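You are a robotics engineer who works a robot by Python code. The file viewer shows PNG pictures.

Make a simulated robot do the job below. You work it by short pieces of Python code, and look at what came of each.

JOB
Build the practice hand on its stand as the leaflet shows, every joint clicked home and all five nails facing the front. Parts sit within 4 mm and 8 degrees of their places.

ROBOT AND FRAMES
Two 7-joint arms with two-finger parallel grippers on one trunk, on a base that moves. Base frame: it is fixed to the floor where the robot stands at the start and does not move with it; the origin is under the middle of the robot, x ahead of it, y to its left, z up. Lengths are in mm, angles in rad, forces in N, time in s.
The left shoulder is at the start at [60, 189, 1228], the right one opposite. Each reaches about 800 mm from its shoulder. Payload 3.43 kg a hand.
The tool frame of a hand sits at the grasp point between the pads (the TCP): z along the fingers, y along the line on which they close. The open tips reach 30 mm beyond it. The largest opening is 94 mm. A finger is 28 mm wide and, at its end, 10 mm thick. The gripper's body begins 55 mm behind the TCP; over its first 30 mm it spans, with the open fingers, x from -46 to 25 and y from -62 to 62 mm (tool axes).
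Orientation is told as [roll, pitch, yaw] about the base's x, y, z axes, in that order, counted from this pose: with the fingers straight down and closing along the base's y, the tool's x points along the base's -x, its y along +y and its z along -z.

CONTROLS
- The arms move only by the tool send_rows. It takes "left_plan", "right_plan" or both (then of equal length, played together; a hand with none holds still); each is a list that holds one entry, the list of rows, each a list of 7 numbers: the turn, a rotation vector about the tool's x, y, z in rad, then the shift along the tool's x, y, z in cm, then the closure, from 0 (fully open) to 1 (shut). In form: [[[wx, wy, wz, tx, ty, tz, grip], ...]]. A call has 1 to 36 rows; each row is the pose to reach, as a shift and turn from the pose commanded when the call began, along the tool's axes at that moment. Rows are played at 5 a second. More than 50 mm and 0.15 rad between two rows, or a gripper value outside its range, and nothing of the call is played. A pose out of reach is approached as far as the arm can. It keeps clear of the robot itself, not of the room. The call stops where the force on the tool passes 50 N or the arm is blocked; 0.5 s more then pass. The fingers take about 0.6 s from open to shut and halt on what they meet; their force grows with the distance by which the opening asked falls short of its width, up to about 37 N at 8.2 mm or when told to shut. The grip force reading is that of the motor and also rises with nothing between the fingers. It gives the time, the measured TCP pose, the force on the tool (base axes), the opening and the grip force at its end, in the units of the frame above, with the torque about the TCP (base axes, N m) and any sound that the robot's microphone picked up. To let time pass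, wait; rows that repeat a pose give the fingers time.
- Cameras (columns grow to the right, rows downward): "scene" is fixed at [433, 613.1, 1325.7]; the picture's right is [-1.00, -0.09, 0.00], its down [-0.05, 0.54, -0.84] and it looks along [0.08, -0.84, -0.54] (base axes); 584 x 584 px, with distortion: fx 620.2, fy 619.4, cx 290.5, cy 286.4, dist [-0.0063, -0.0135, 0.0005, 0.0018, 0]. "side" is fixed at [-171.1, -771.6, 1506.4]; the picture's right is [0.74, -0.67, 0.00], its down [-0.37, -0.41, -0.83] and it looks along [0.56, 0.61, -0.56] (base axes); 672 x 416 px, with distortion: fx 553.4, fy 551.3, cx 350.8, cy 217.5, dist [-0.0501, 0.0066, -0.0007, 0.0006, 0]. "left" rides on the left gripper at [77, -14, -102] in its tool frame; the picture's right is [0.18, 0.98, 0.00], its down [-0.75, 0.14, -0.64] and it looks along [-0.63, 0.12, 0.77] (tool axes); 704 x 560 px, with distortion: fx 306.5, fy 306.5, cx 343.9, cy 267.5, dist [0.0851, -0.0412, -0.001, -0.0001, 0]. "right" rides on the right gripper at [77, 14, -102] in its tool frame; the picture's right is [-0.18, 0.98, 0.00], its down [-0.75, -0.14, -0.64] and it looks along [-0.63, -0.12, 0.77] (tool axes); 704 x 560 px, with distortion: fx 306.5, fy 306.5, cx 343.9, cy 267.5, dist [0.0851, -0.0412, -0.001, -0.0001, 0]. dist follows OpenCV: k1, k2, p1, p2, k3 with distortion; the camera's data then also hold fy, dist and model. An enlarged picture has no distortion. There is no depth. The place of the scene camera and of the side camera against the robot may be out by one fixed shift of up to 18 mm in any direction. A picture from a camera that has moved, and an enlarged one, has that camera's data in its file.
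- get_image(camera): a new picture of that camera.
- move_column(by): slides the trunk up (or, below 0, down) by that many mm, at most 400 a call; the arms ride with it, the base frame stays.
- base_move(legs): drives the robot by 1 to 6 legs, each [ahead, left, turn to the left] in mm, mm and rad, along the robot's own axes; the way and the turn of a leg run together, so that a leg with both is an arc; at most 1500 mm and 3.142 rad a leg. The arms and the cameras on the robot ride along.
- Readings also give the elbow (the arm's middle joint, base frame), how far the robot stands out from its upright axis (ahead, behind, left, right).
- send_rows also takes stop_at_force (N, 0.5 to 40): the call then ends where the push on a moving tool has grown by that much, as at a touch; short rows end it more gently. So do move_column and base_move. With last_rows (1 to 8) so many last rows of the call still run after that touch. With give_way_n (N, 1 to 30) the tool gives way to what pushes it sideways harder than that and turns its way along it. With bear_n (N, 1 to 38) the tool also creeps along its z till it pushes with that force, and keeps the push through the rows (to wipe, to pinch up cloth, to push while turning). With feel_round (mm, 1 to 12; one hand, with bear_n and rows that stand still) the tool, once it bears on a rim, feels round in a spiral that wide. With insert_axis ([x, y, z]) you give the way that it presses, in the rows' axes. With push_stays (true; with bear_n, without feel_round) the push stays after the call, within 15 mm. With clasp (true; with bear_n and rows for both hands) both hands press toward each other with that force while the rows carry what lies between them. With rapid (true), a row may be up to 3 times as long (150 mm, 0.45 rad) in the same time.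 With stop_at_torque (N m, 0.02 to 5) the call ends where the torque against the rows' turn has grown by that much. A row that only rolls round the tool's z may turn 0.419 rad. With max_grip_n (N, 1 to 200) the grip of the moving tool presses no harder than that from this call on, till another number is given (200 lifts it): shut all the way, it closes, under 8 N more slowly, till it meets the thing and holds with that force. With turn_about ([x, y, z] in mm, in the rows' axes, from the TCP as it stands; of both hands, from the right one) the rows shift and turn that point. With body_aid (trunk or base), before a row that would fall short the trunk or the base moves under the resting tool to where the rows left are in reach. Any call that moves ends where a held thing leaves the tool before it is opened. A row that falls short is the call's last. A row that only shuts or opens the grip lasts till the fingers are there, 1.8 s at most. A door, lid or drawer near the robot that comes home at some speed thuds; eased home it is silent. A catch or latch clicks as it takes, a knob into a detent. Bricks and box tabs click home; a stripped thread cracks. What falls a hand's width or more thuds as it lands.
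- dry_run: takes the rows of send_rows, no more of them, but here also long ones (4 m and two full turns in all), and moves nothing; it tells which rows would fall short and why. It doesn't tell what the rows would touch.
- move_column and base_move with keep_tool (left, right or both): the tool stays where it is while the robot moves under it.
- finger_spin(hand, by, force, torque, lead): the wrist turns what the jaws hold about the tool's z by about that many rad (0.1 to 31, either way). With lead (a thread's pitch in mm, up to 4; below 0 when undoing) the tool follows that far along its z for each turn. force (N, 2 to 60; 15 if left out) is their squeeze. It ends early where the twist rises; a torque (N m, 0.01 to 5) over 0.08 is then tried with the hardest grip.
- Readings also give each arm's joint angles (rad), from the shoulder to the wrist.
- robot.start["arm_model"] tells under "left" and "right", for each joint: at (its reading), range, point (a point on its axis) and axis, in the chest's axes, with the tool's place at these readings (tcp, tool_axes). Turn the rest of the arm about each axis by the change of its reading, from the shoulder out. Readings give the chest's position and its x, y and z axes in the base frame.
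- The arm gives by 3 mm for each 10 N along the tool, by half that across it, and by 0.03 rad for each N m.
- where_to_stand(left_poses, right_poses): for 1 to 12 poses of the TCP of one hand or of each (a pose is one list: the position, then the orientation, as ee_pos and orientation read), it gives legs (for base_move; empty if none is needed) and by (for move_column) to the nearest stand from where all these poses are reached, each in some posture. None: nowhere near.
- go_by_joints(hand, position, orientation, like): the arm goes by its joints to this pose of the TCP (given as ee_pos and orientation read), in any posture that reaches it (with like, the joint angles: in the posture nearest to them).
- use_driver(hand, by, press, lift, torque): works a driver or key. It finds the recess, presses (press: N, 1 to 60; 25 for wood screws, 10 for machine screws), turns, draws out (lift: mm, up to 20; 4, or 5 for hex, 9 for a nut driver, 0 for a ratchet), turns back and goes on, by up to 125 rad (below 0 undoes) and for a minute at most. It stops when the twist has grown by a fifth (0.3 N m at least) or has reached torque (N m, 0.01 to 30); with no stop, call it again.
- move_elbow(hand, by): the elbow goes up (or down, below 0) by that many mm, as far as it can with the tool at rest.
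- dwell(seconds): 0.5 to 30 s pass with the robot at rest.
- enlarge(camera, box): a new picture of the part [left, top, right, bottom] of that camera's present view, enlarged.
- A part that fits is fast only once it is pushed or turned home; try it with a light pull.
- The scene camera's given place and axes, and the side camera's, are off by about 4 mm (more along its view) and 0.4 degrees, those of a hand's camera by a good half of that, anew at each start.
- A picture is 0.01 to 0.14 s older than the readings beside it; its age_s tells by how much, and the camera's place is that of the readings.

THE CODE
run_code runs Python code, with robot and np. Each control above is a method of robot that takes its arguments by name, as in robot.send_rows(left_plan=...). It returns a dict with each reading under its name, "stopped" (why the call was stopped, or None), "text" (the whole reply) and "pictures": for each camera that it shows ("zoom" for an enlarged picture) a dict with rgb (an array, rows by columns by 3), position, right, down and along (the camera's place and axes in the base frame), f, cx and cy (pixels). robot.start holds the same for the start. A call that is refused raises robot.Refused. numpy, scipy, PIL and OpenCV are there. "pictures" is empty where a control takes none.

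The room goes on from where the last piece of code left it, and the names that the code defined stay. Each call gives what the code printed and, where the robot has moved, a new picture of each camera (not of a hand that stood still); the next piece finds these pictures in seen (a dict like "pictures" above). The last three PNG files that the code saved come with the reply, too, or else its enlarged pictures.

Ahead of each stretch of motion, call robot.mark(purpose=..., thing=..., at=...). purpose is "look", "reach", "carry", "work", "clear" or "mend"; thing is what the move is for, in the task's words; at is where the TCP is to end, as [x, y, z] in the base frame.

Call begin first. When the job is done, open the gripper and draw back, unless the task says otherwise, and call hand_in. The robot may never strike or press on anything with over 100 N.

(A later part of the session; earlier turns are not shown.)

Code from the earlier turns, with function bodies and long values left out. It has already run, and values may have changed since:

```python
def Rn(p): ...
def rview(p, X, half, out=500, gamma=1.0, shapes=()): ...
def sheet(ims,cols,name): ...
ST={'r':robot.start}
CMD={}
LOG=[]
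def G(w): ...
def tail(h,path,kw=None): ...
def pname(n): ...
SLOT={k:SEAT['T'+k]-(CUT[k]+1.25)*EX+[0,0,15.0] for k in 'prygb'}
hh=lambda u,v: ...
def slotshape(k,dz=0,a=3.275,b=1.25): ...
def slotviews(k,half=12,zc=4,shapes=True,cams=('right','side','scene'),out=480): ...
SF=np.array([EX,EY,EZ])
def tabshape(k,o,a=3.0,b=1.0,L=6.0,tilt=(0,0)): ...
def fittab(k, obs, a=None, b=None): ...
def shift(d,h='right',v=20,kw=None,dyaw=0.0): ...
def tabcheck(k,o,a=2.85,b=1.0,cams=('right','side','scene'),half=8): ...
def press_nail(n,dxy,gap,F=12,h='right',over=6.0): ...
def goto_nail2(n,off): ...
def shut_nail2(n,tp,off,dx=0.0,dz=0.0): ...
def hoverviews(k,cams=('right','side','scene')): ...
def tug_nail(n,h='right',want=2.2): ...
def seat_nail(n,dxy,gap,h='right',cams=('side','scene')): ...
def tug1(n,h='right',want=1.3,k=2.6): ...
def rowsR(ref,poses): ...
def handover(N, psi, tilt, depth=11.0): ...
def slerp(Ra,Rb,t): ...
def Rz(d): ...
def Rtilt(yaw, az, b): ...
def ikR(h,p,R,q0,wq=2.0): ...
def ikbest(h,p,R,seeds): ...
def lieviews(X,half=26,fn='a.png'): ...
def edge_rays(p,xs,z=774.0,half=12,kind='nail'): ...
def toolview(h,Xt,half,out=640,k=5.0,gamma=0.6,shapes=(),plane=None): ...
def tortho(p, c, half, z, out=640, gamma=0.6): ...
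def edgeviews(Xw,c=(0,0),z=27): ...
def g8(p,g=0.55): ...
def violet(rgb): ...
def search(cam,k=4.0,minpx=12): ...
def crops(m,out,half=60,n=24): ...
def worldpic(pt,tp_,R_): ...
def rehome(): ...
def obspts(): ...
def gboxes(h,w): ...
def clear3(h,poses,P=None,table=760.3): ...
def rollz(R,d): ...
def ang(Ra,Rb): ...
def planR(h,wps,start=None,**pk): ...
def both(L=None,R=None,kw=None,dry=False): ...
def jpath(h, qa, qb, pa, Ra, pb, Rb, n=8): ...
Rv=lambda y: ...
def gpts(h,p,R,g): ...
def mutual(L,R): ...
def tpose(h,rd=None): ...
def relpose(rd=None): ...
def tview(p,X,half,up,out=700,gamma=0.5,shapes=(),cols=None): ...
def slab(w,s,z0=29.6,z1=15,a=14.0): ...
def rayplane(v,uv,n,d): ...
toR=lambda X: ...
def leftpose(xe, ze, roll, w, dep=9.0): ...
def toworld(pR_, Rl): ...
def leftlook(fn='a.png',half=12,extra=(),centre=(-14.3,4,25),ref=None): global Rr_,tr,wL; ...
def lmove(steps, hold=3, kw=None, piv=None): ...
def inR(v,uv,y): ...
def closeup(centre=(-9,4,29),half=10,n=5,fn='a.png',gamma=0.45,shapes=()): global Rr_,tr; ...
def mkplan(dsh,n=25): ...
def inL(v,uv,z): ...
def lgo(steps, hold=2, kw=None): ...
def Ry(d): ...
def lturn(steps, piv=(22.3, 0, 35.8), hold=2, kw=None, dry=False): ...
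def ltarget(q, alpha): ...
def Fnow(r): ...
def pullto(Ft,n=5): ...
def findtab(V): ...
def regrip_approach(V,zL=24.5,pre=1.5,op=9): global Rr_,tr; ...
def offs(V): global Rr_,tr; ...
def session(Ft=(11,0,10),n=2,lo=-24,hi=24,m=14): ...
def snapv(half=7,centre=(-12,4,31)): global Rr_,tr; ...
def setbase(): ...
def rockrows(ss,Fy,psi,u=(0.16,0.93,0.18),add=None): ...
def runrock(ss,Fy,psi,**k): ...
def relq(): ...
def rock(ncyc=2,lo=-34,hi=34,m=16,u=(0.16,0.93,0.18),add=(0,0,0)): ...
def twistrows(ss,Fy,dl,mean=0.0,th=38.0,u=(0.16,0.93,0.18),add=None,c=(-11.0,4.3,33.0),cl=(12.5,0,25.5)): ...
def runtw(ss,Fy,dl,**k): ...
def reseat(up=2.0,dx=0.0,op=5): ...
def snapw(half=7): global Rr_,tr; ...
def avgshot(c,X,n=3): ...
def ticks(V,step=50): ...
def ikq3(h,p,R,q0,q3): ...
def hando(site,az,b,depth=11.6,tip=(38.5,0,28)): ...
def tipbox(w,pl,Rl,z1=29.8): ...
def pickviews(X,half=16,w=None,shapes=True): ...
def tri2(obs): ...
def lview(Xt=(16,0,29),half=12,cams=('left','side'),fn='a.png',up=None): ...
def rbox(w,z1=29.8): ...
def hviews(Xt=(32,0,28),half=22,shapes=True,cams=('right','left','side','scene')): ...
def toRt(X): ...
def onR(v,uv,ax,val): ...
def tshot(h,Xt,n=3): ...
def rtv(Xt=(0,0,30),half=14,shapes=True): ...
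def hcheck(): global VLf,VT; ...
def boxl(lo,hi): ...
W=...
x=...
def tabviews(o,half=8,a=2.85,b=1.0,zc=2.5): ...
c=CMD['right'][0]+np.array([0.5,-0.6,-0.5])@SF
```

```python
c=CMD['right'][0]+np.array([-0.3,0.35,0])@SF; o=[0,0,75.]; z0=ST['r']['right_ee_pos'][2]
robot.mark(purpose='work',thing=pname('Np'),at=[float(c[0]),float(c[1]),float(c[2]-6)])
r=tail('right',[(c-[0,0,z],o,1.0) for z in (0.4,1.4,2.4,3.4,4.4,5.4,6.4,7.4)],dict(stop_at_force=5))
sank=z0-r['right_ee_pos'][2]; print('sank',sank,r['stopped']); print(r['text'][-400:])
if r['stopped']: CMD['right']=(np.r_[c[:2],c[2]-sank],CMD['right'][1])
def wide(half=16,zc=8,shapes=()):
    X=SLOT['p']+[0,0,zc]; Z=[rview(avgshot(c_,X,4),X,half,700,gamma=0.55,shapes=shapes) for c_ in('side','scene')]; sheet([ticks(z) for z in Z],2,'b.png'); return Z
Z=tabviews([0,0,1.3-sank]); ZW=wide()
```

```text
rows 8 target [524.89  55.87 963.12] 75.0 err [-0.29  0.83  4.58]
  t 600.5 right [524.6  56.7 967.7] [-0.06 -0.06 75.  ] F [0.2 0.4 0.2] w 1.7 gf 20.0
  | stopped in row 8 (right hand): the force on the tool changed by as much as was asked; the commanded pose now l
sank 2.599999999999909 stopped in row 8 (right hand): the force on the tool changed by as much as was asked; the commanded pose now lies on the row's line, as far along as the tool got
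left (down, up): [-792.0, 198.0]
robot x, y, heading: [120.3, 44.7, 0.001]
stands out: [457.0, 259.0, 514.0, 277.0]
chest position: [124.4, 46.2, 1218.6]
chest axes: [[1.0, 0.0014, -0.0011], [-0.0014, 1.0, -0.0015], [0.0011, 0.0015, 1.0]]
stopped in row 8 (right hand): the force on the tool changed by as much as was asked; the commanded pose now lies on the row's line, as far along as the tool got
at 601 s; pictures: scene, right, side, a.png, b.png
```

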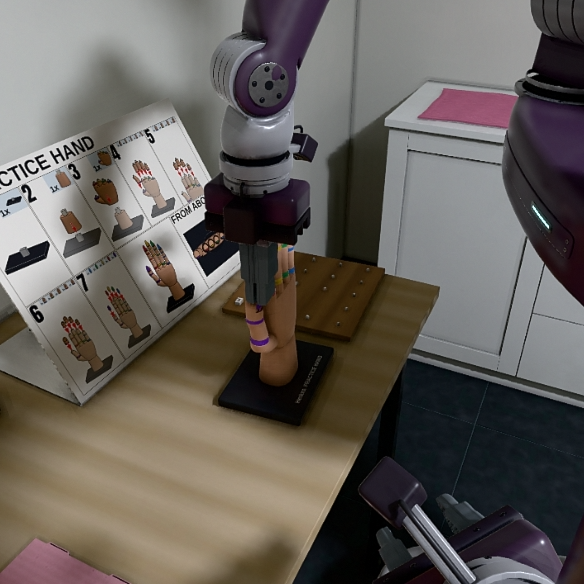

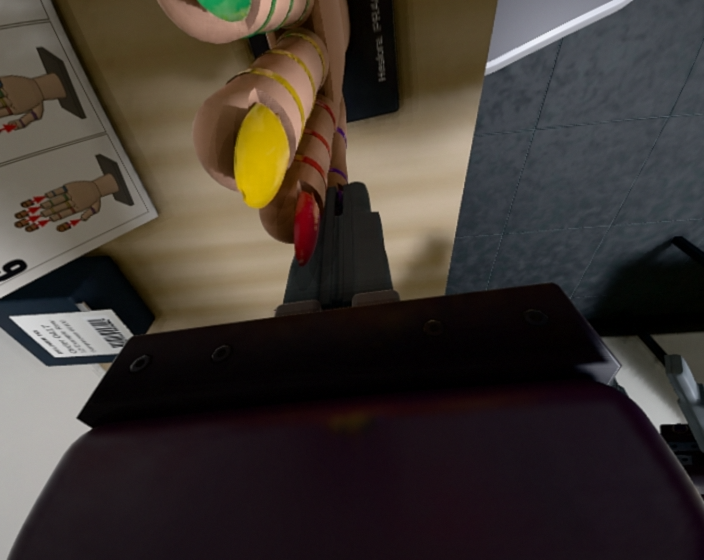

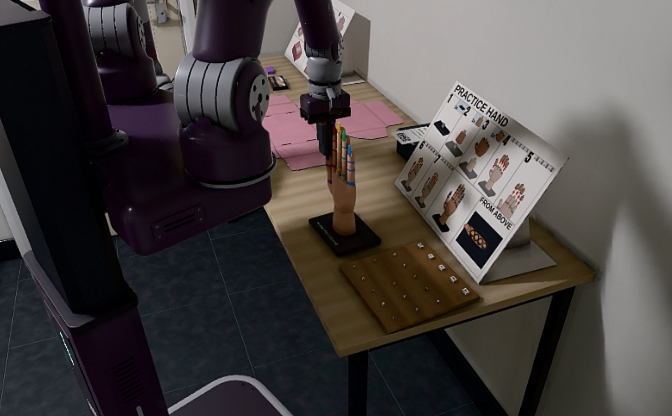

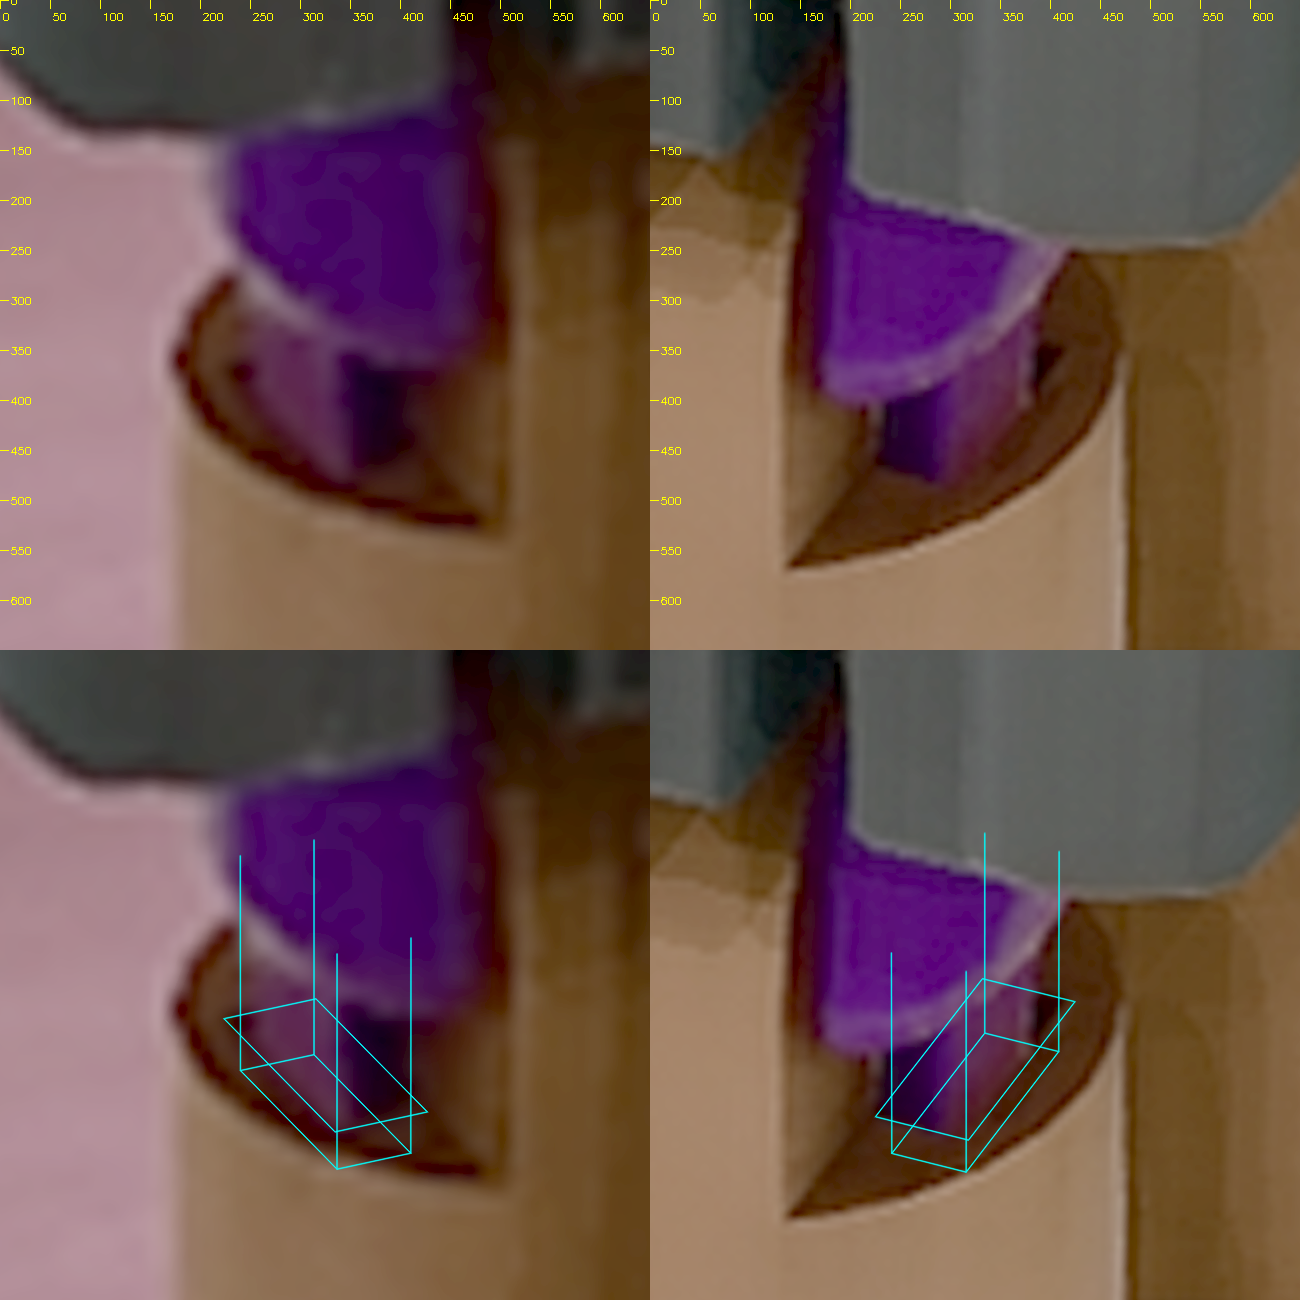

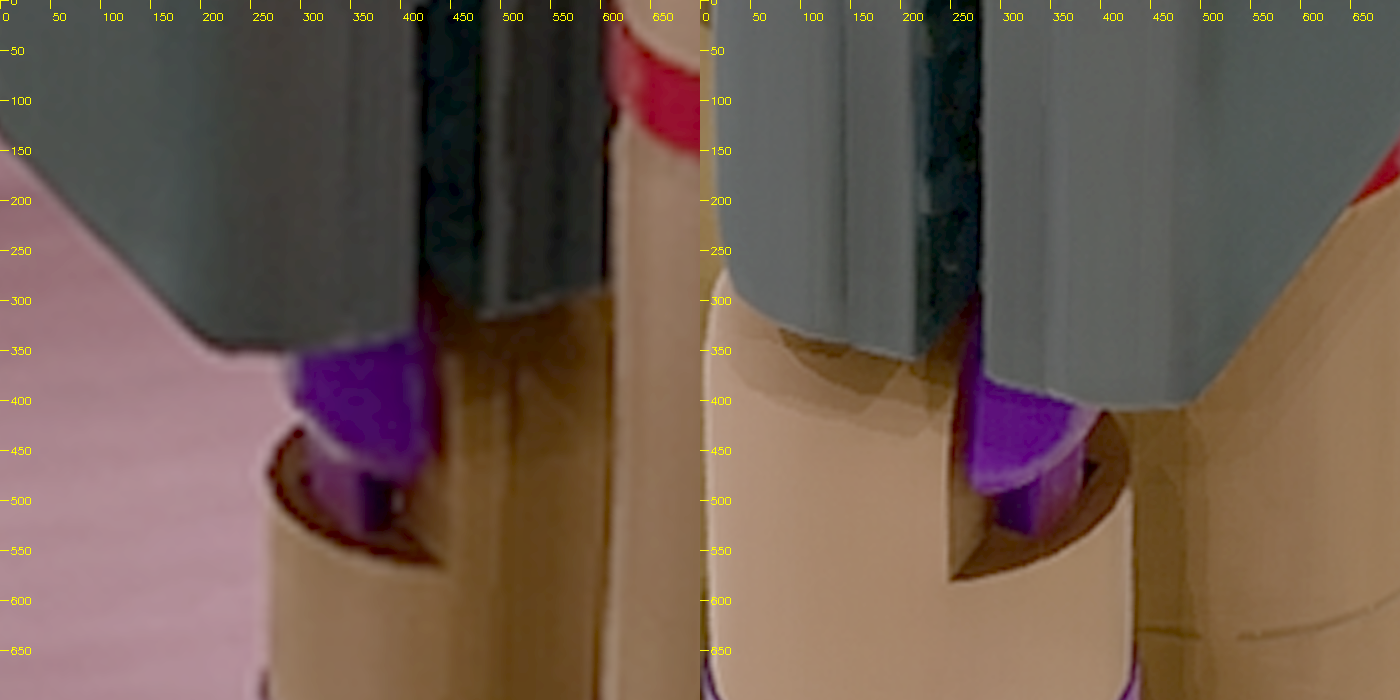

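```python
c=CMD['right'][0]
r=tail('right',[(c,o,G(6))]*2)
Z=tabviews([0,0,-2.5]); ZW=wide()
```

```text
rows 2 target [524.89  55.87 967.92] 75.0 err [ 0.51  1.03 -1.62]
  t 601.3 right [525.4  56.9 966.3] [-0.06  0.06 75.  ] F [-0.3  0.5  2.4] w 6.6 gf 0.0
at 601 s; pictures: scene, right, side, a.png, b.png
```

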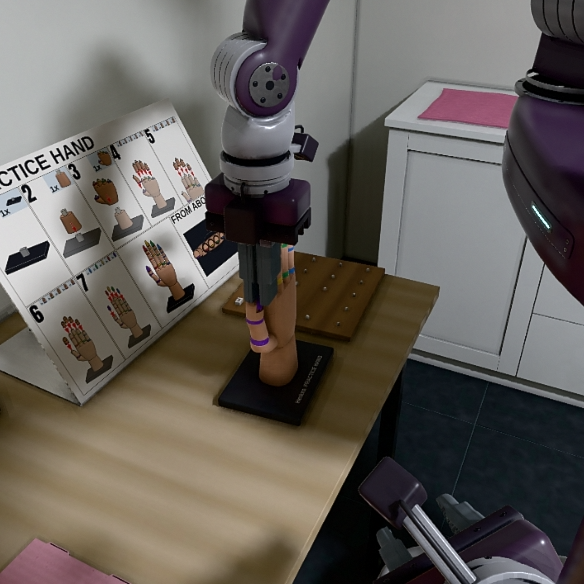

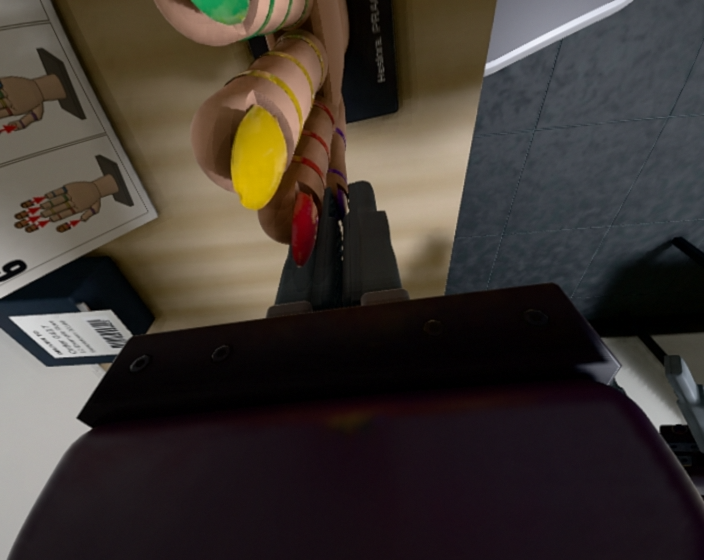

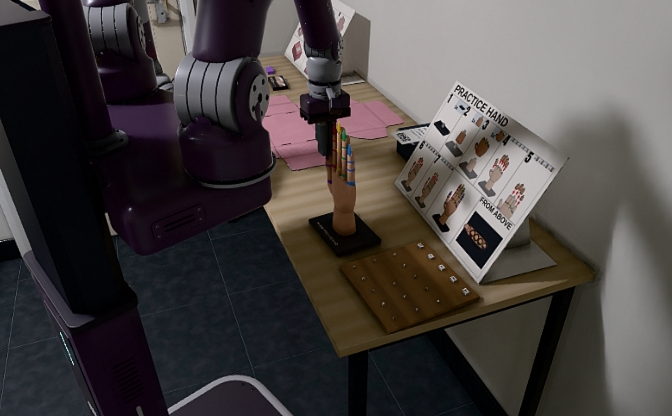

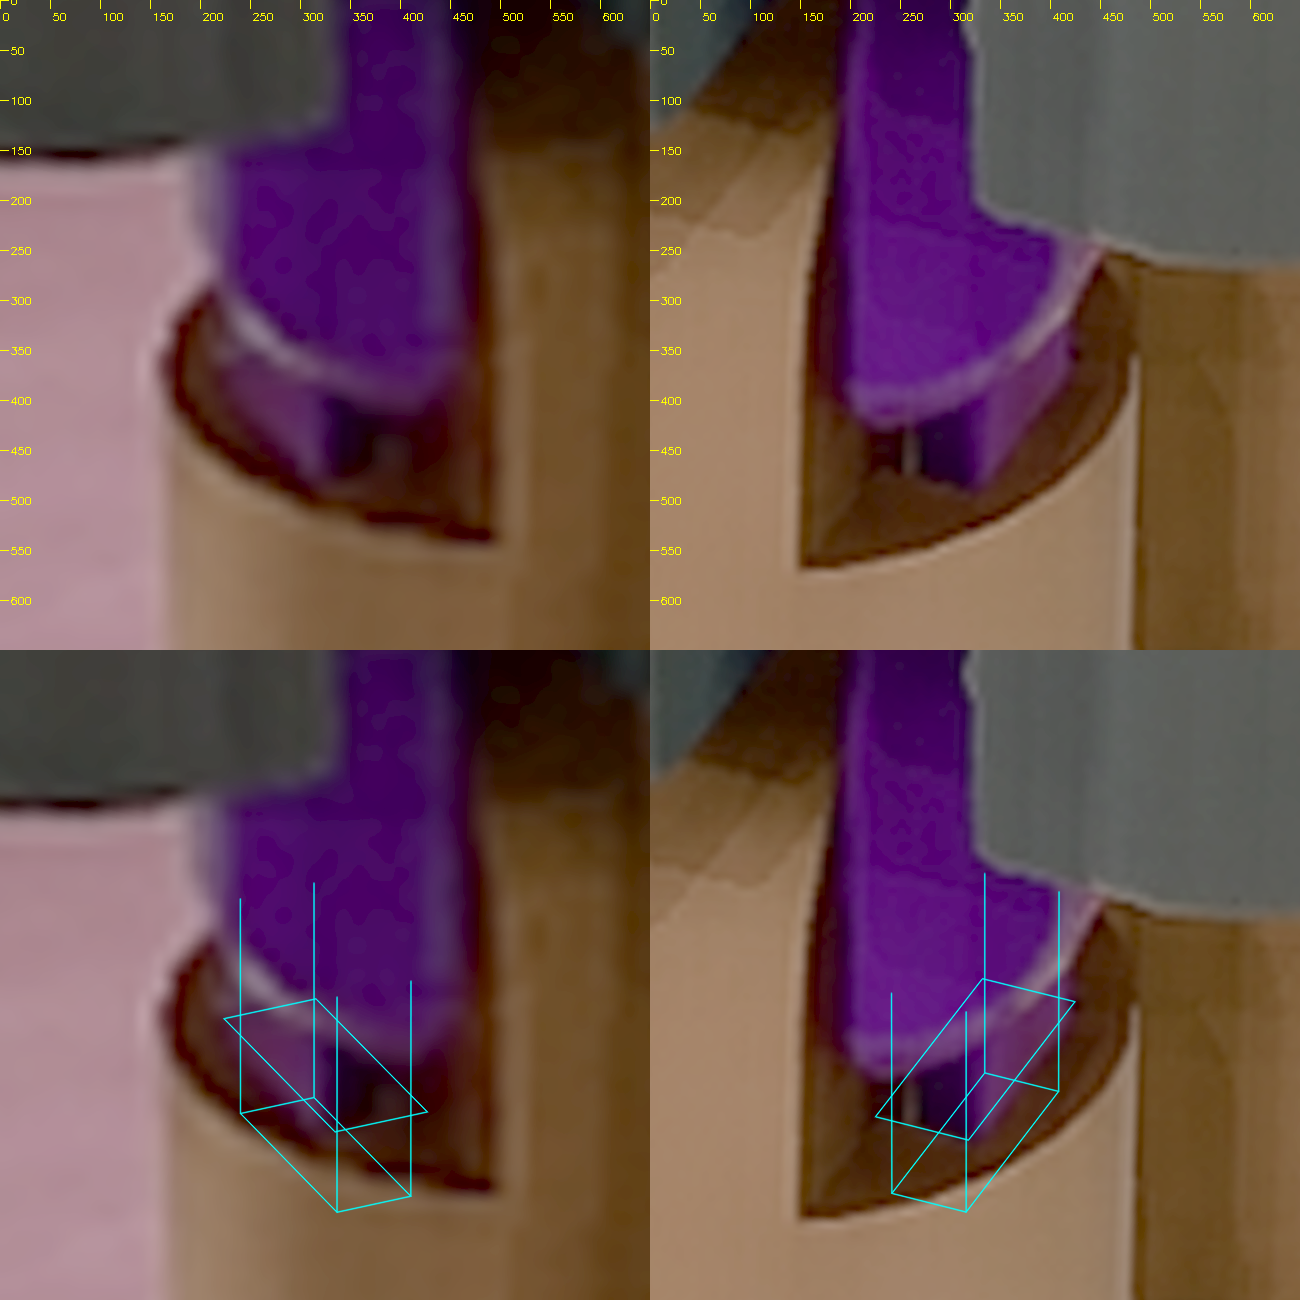

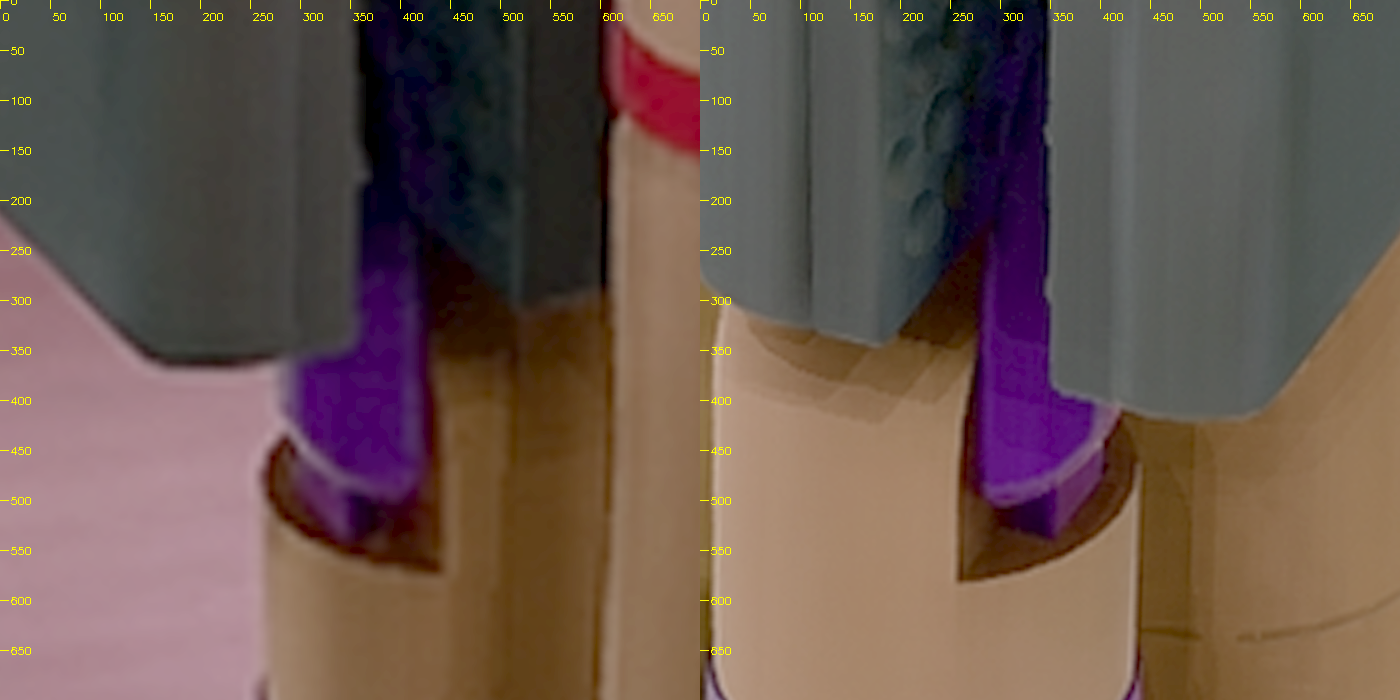

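```python
for l in LOG:
    if 195<l['time']<300 and 'right_ee_pos' in l:
        ex=[x_[:60] for x_ in l['text'].split('\n') if any(s in x_ for s in('snap','click','thud','stopped','left the','slip'))]
        print(l['time'],np.round(l['right_ee_pos'],1),'w',l['right_gripper_width'],'gf',l['right_finger_force'],'Fz',l['right_wrist_force'][2],ex)
```

```text
195.6 [ 511.1  -27.  1032.4] w 15.4 gf 36.8 Fz -0.9 []
197.3 [ 511.   -25.  1021.7] w 15.4 gf 36.9 Fz 2.5 ['heard: snap', 'stopped in row 5 (right hand): the force on the tool changed']
198.0 [ 510.9  -25.  1021.7] w 15.4 gf 36.9 Fz -3.7 []
198.6 [ 512.1  -23.5 1024.4] w 26.3 gf 0.1 Fz 0.5 []
203.0 [ 468.8 -309.3  831.1] w 24.1 gf 0.2 Fz -0.5 []
204.5 [ 467.  -308.7  809.1] w 13.7 gf 36.7 Fz 0.1 []
209.3 [ 506.2  -47.8 1010.3] w 13.7 gf 37.2 Fz 0.4 []
211.0 [506.6 -49.5 997.7] w 13.7 gf 36.9 Fz 2.0 ['heard: snap', 'stopped in row 5 (right hand): the force on the tool changed']
211.6 [506.6 -49.3 997.8] w 13.7 gf 36.9 Fz -4.3 []
212.6 [504.6 -48.7 999.4] w 24.7 gf 0.1 Fz -0.9 []
216.5 [ 560.1 -288.7  836.5] w 16.7 gf 0.2 Fz -0.8 []
217.3 [ 559.5 -289.9  825.7] w 13.9 gf 0.0 Fz -0.1 []
218.0 [ 559.1 -289.9  825.6] w 0.0 gf 37.0 Fz 0.2 []
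219.4 [ 558.5 -288.5  845.4] w 0.3 gf 28.2 Fz 0.2 ['stopped in row 3 (right hand): the held thing left the tool;']
221.5 [ 593.8 -164.9  837.4] w 16.6 gf 0.0 Fz -0.4 []
222.7 [ 593.5 -163.9  819.4] w 14.6 gf 0.0 Fz 0.6 []
223.8 [ 593.  -164.4  818.7] w 1.9 gf 28.7 Fz 0.2 []
224.5 [ 593.5 -163.6  821.7] w 1.9 gf 19.0 Fz -0.6 []
226.5 [ 593.5 -163.7  821.8] w 1.9 gf 18.9 Fz 0.3 []
231.3 [ 515.2   28.2 1046.4] w 1.9 gf 19.1 Fz -0.1 []
232.2 [ 519.4   29.1 1042.8] w 1.9 gf 18.8 Fz 0.5 []
233.6 [ 520.    29.  1034.7] w 1.9 gf 19.2 Fz 12.0 ['heard: snap']
234.3 [ 520.1   28.2 1036.7] w 1.9 gf 19.4 Fz 1.4 []
235.0 [ 520.2   28.6 1036.7] w 1.9 gf 19.5 Fz -1.2 []
235.6 [ 520.1   28.6 1037. ] w 13.0 gf 0.0 Fz 0.0 []
240.4 [ 546.3 -328.2  839.4] w 17.3 gf 0.1 Fz 0.2 []
241.4 [ 545.6 -329.8  818.9] w 14.6 gf 0.0 Fz -0.8 []
242.3 [ 546.1 -329.9  819.2] w 1.5 gf 37.1 Fz 2.9 []
247.1 [ 508.4   -0.3 1057.5] w 1.8 gf 19.0 Fz 0.1 []
247.8 [ 511.2   -0.3 1059.1] w 1.8 gf 19.6 Fz 0.0 []
249.3 [ 511.3    0.  1051.1] w 1.8 gf 19.5 Fz 11.5 ['heard: snap']
250.0 [ 511.2   -0.2 1051.3] w 1.8 gf 20.2 Fz -0.4 []
250.7 [ 511.5   -0.4 1051.4] w 1.8 gf 20.1 Fz -3.7 []
251.6 [ 510.7   -0.7 1052.8] w 12.7 gf 0.0 Fz 0.3 []
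255.6 [ 567.3 -254.2  838.5] w 18.0 gf 0.0 Fz -0.2 []
256.6 [ 565.5 -256.9  817.8] w 14.7 gf 0.0 Fz -0.1 []
257.5 [ 569.6 -256.5  817.9] w 1.9 gf 36.4 Fz -0.2 []
261.4 [ 501.9  -28.1 1048.6] w 2.0 gf 19.7 Fz 0.9 []
262.1 [ 503.9  -26.7 1048.2] w 2.0 gf 19.3 Fz -1.5 []
264.1 [ 505.7  -26.3 1040.5] w 2.0 gf 19.8 Fz 2.1 ['heard: snap', 'stopped in row 6 (right hand): the force on the tool changed']
264.8 [ 505.5  -25.9 1040.6] w 2.0 gf 19.8 Fz -0.6 []
266.1 [ 504.1  -27.1 1042.3] w 2.0 gf 20.2 Fz 0.5 []
266.8 [ 502.9  -27.3 1047.2] w 2.0 gf 20.2 Fz -0.5 []
268.8 [ 505.9  -27.1 1040.1] w 2.0 gf 20.1 Fz 3.1 ['heard: snap', 'stopped in row 6 (right hand): the force on the tool changed']
269.7 [ 505.8  -27.3 1040.2] w 2.0 gf 19.1 Fz -0.3 []
270.6 [ 505.8  -27.3 1040.2] w 2.0 gf 19.3 Fz -1.6 []
271.4 [ 504.7  -26.6 1041.6] w 13.0 gf 0.1 Fz -0.2 []
275.1 [ 577.6 -217.5  837.2] w 16.9 gf 0.1 Fz -0.2 []
276.1 [ 580.  -217.7  817.1] w 14.9 gf 0.0 Fz 0.2 []
277.3 [ 577.7 -216.4  819. ] w 1.6 gf 36.8 Fz 0.2 []
280.7 [ 497.2  -47.7 1026.1] w 2.1 gf 19.3 Fz -0.8 []
282.2 [ 500.   -49.3 1023.3] w 2.1 gf 19.7 Fz 0.0 []
284.3 [ 499.5  -49.  1018.2] w 2.1 gf 19.7 Fz 2.6 ['heard: snap', 'stopped in row 6 (right hand): the force on the tool changed']
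285.1 [ 499.5  -48.6 1018.4] w 2.1 gf 19.8 Fz -2.9 []
285.9 [ 500.   -48.6 1019.2] w 13.2 gf 0.2 Fz -0.1 []
291.0 [ 538.4 -283.   808. ] w 22.8 gf 0.1 Fz 0.3 []
293.3 [ 549.4 -288.   800.8] w 22.0 gf 0.1 Fz -0.3 ['stopped in row 9 (right hand): the force on the tool changed']
294.9 [ 550.1 -286.4  801.3] w 12.5 gf 7.6 Fz 3.0 []
296.0 [ 549.8 -286.4  802.3] w 12.5 gf 7.6 Fz -1.1 []
297.3 [ 550.5 -285.4  802.7] w 19.6 gf 0.0 Fz 0.9 []
298.3 [ 540.1 -282.2  803.5] w 19.6 gf 0.1 Fz -0.3 []
299.6 [ 539.3 -283.   802.8] w 6.0 gf 2.1 Fz 3.2 []
at 601 s; pictures: none, as the robot has not moved
```

```python
c=CMD['right'][0]+np.array([-0.3,-0.2,3.4])@SF
robot.mark(purpose='reach',thing=pname('Np'),at=[float(x) for x in c])
r=tail('right',[(c,o,G(6))]*3)
ZW=wide()
```

```text
rows 3 target [524.54  55.75 971.32] 75.0 err [-0.24  0.05  0.18]
  t 602.0 right [524.3  55.8 971.5] [-0.06  0.06 75.  ] F [0.1 1.  0. ] w 6.6 gf 0.0
at 602 s; pictures: scene, right, side, b.png
```

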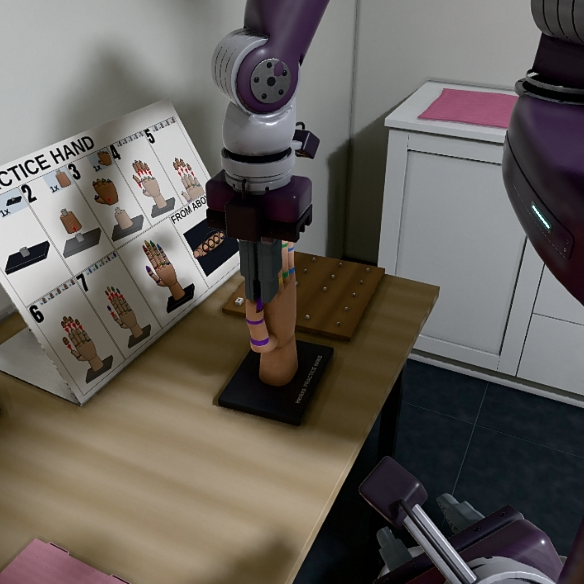

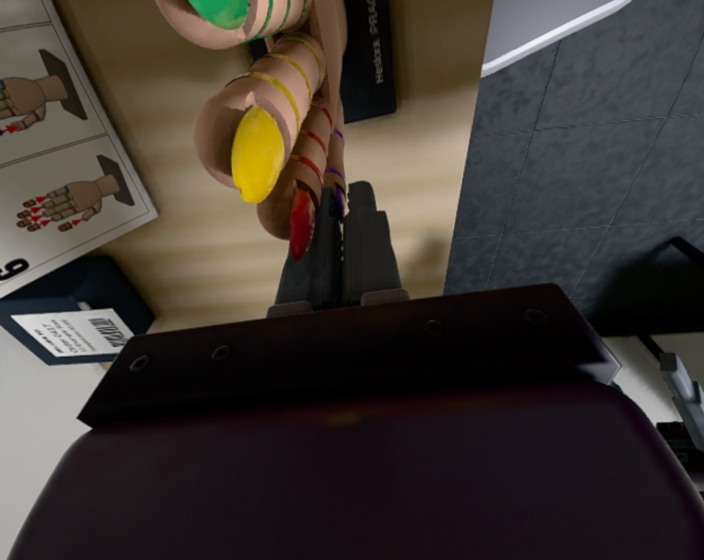

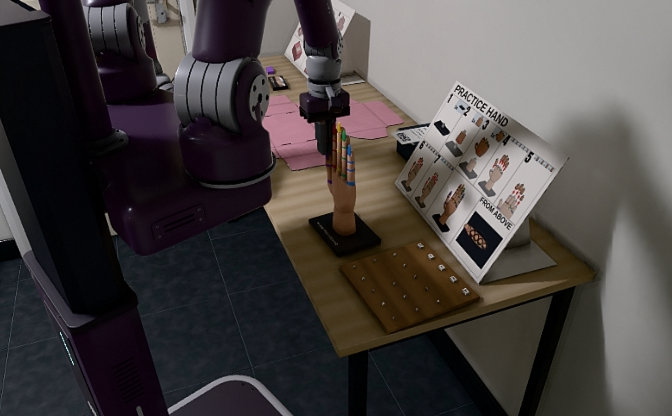

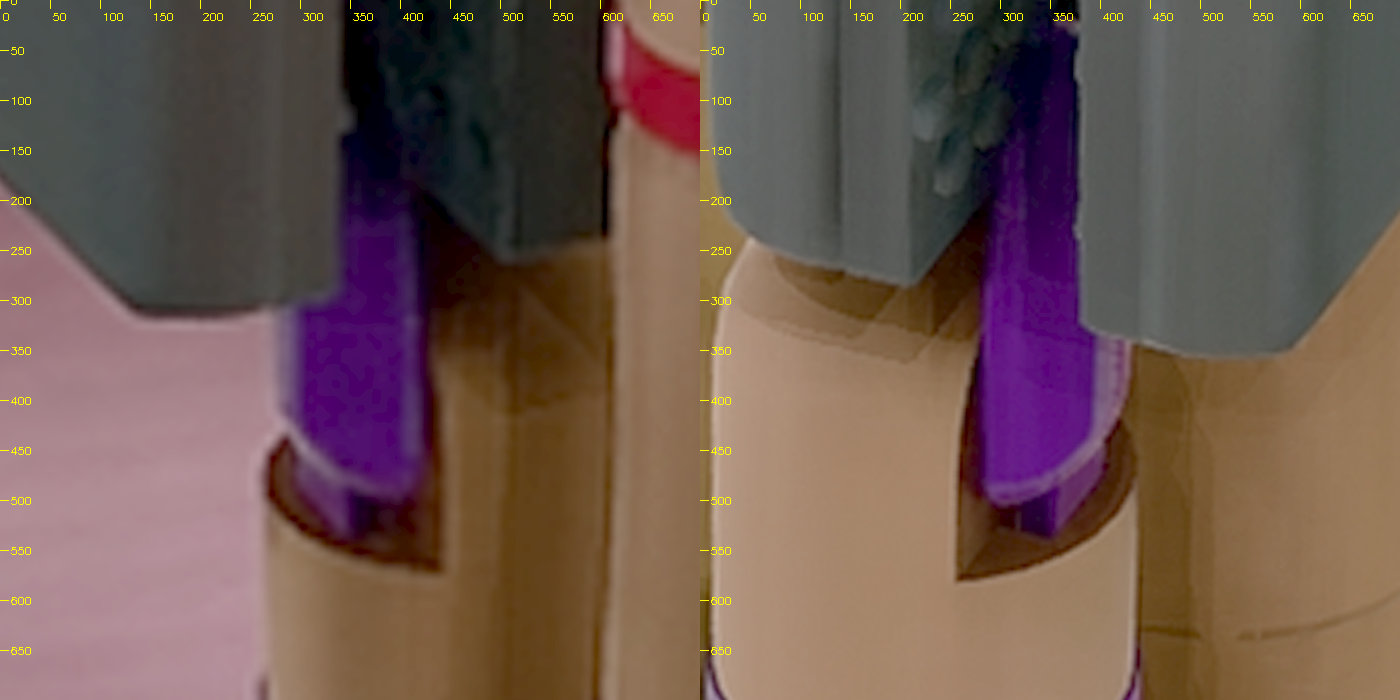

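```python
c=CMD['right'][0]+np.array([0.7,0.3,-0.4])@SF
r=tail('right',[(c,o,G(6)),(c,o,1.0)],dict(max_grip_n=18))
ZW=wide()
```

```text
rows 2 target [525.3   55.86 970.92] 75.0 err [ 0.1  -0.86 -2.42]
  t 602.9 right [525.4  55.  968.5] [-0.29  0.23 75.  ] F [-0.4  0.   0.2] w 0.6 gf 36.4
  | heard: snap
at 603 s; pictures: scene, right, side, b.png
```

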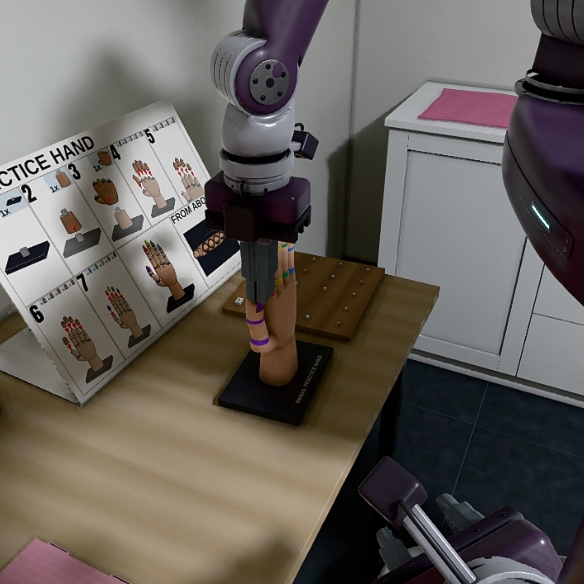

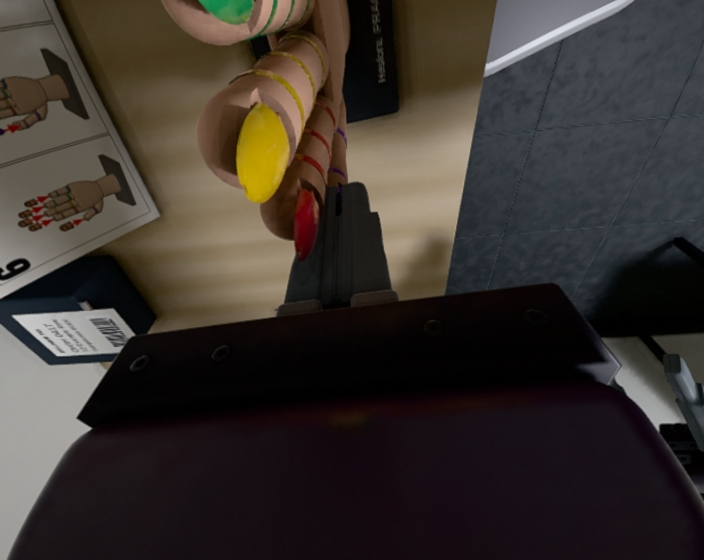

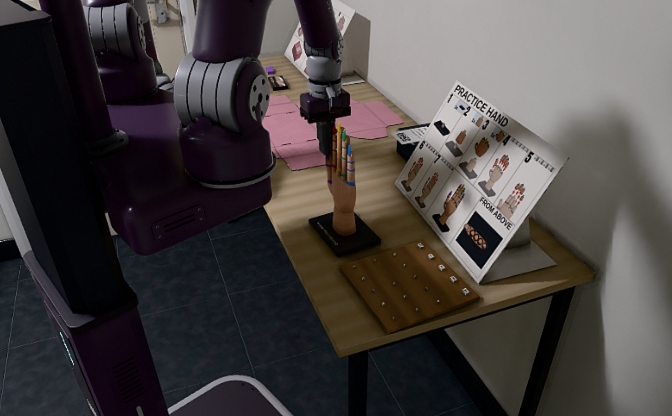

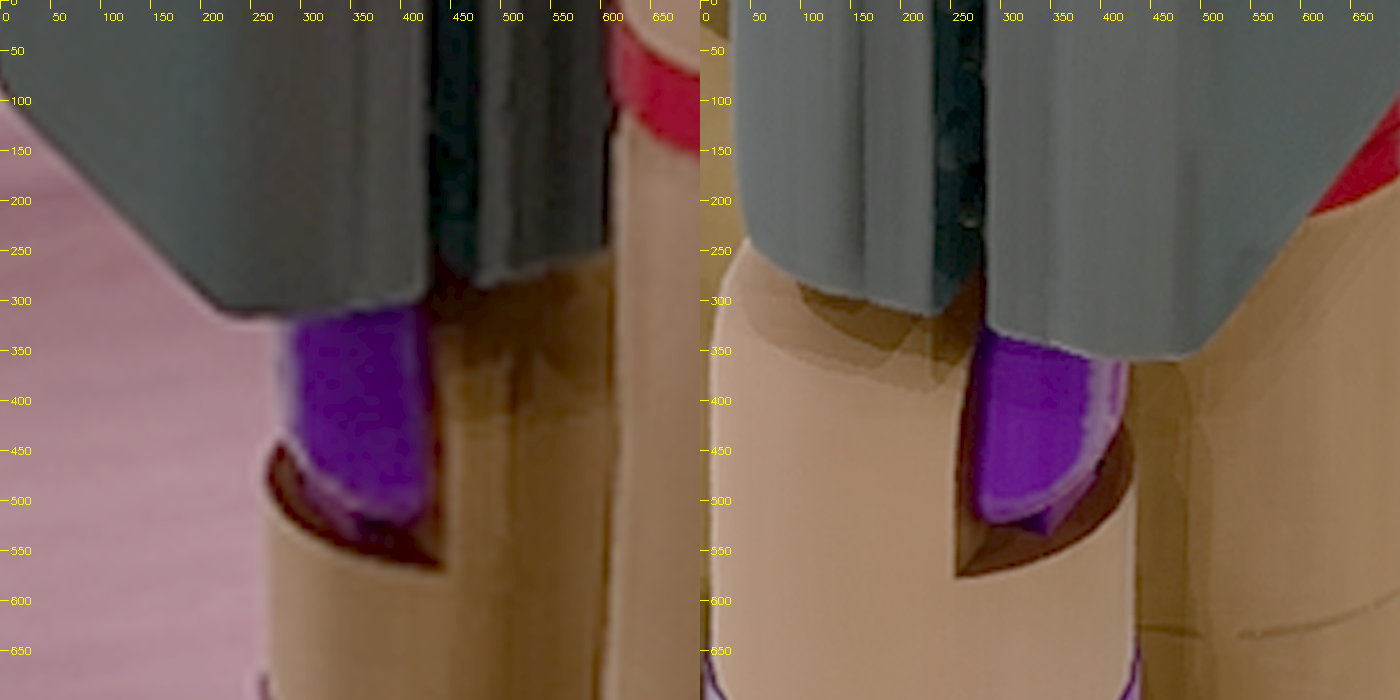

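```python
c=CMD['right'][0].copy()
robot.mark(purpose='work',thing=pname('Np'),at=[float(x) for x in c-[0,0,1.5]])
r=tail('right',[(c-[0,0,z],o,1.0) for z in (0.9,1.8,1.8,1.8)]); print(r.get('right_mean force'))
ZW=wide()
```

```text
rows 4 target [525.3   55.86 969.12] 75.0 err [ 0.1  -0.66 -0.82]
  t 603.7 right [525.4  55.2 968.3] [-0.4   0.23 75.  ] F [0.3 0.1 1.2] w 0.5 gf 37.5
[-0.19, 0.7, 2.0]
at 604 s; pictures: scene, side, b.png
```

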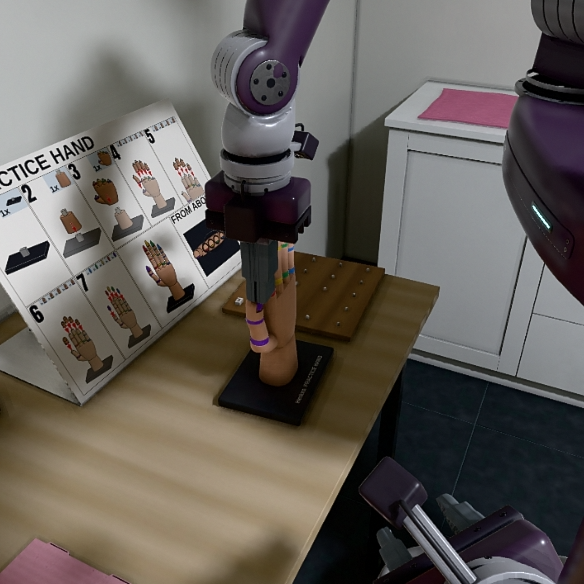

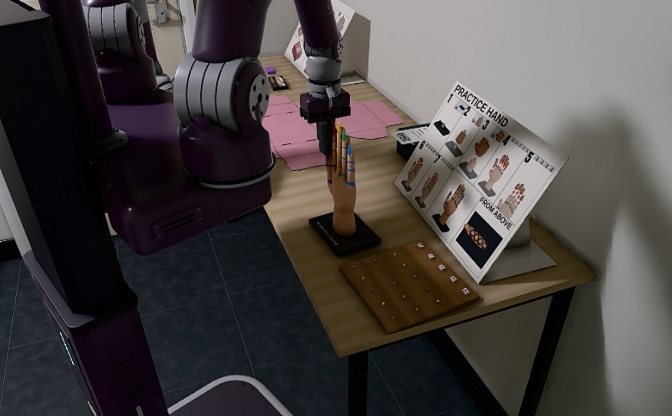

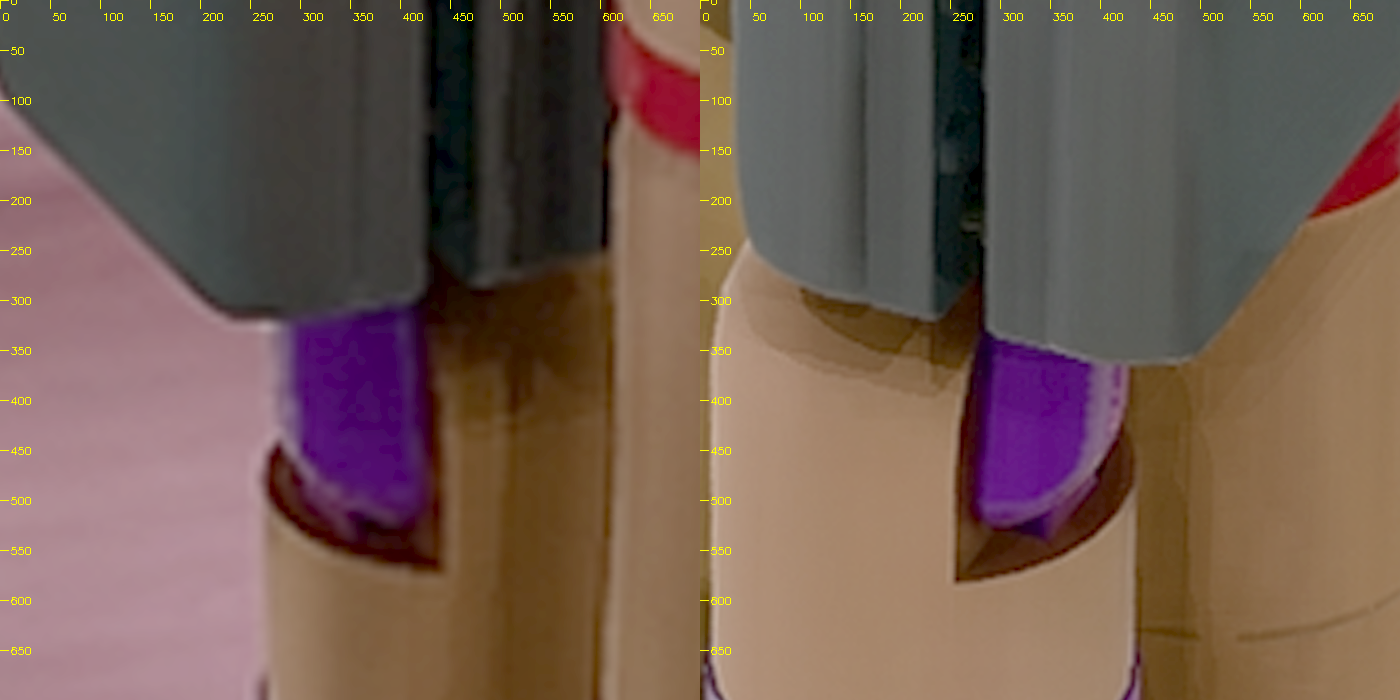

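```python
robot.mark(purpose='work',thing=pname('Np'),at=[float(x) for x in c+[0,0,0.2]])
r=tail('right',[(c+[0,0,z],o,1.0) for z in (-0.7,0.2,0.2,0.2,0.2)]); print(r.get('right_mean force'))
ZW=wide()
```

```text
rows 5 target [525.3   55.86 971.12] 75.0 err [-0.7   0.24  1.08]
  t 605.5 right [524.6  56.1 972.2] [-0.4   0.23 75.  ] F [-0.1 -0.2  0.1] w 0.5 gf 36.8
  | heard: pop
[-0.01, 0.17, -0.03]
at 605 s; pictures: scene, side, b.png
```

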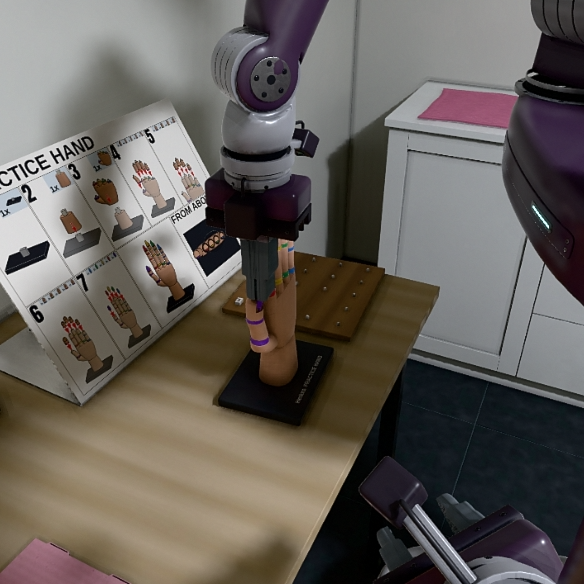

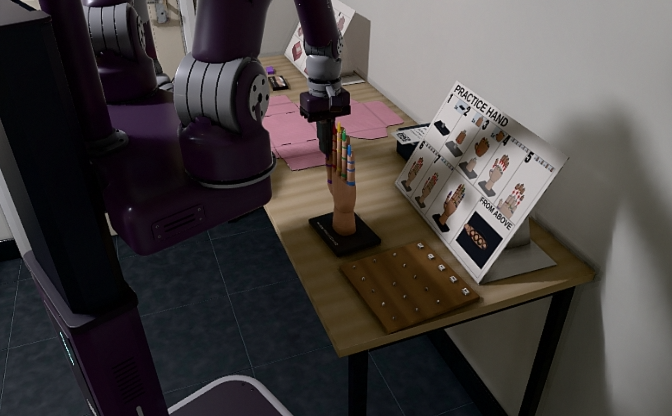

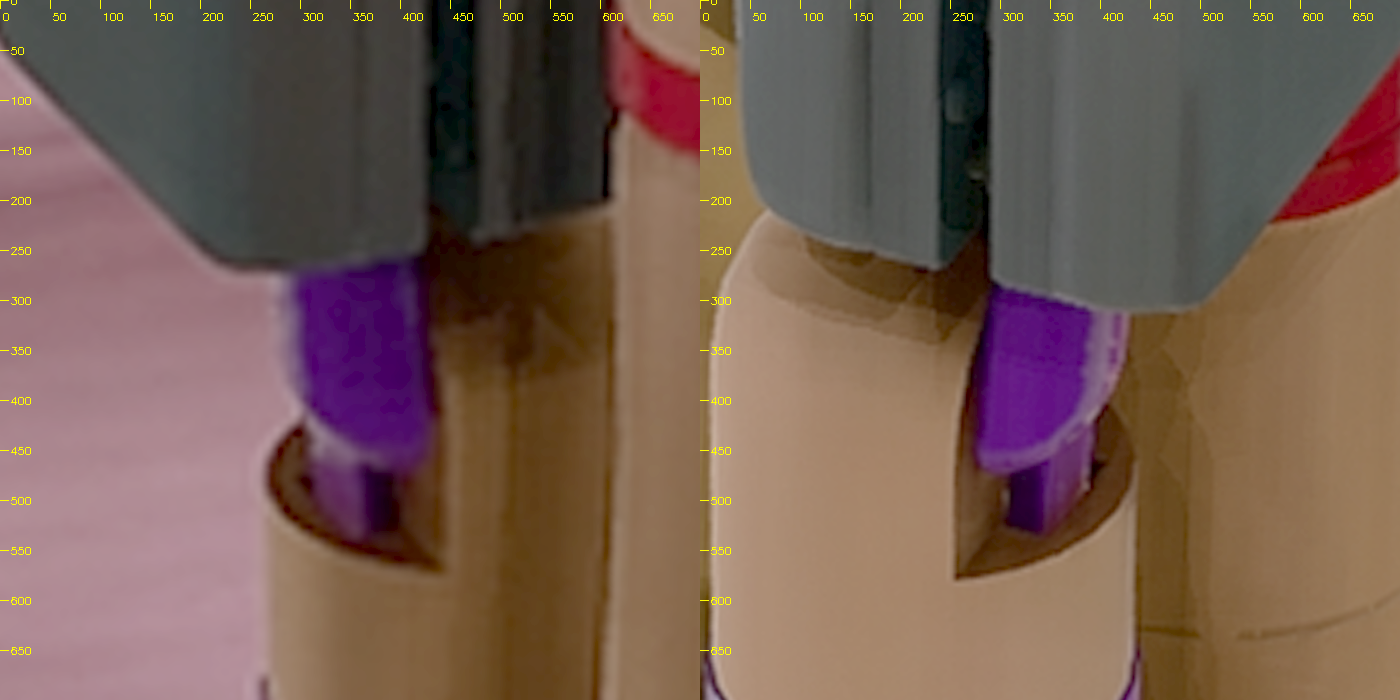

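```python
c=CMD['right'][0]+np.array([-0.15,0,0])@SF; z0=ST['r']['right_ee_pos'][2]
robot.mark(purpose='work',thing=pname('Np'),at=[float(x) for x in c-[0,0,3.5]])
r=tail('right',[(c-[0,0,z],o,1.0) for z in (1.0,2.2,3.4,4.6,5.8,7.0,8.0)],dict(stop_at_force=9))
sank=z0-r['right_ee_pos'][2]; print('sank',sank)
if r['stopped']: CMD['right']=(np.r_[c[:2],c[2]-sank],CMD['right'][1])
ZW=wide()
```

```text
rows 7 target [525.15  55.9  963.12] 75.0 err [0.15 0.4  5.08]
  t 607.3 right [525.3  56.3 968.2] [-0.29  0.23 75.  ] F [-1.1  0.   2. ] w 1.0 gf 37.4
  | heard: snap | stopped in row 7 (right hand): the force on the tool changed by as much as was asked; the commanded pose now l
sank 4.0
at 607 s; pictures: scene, side, b.png
```

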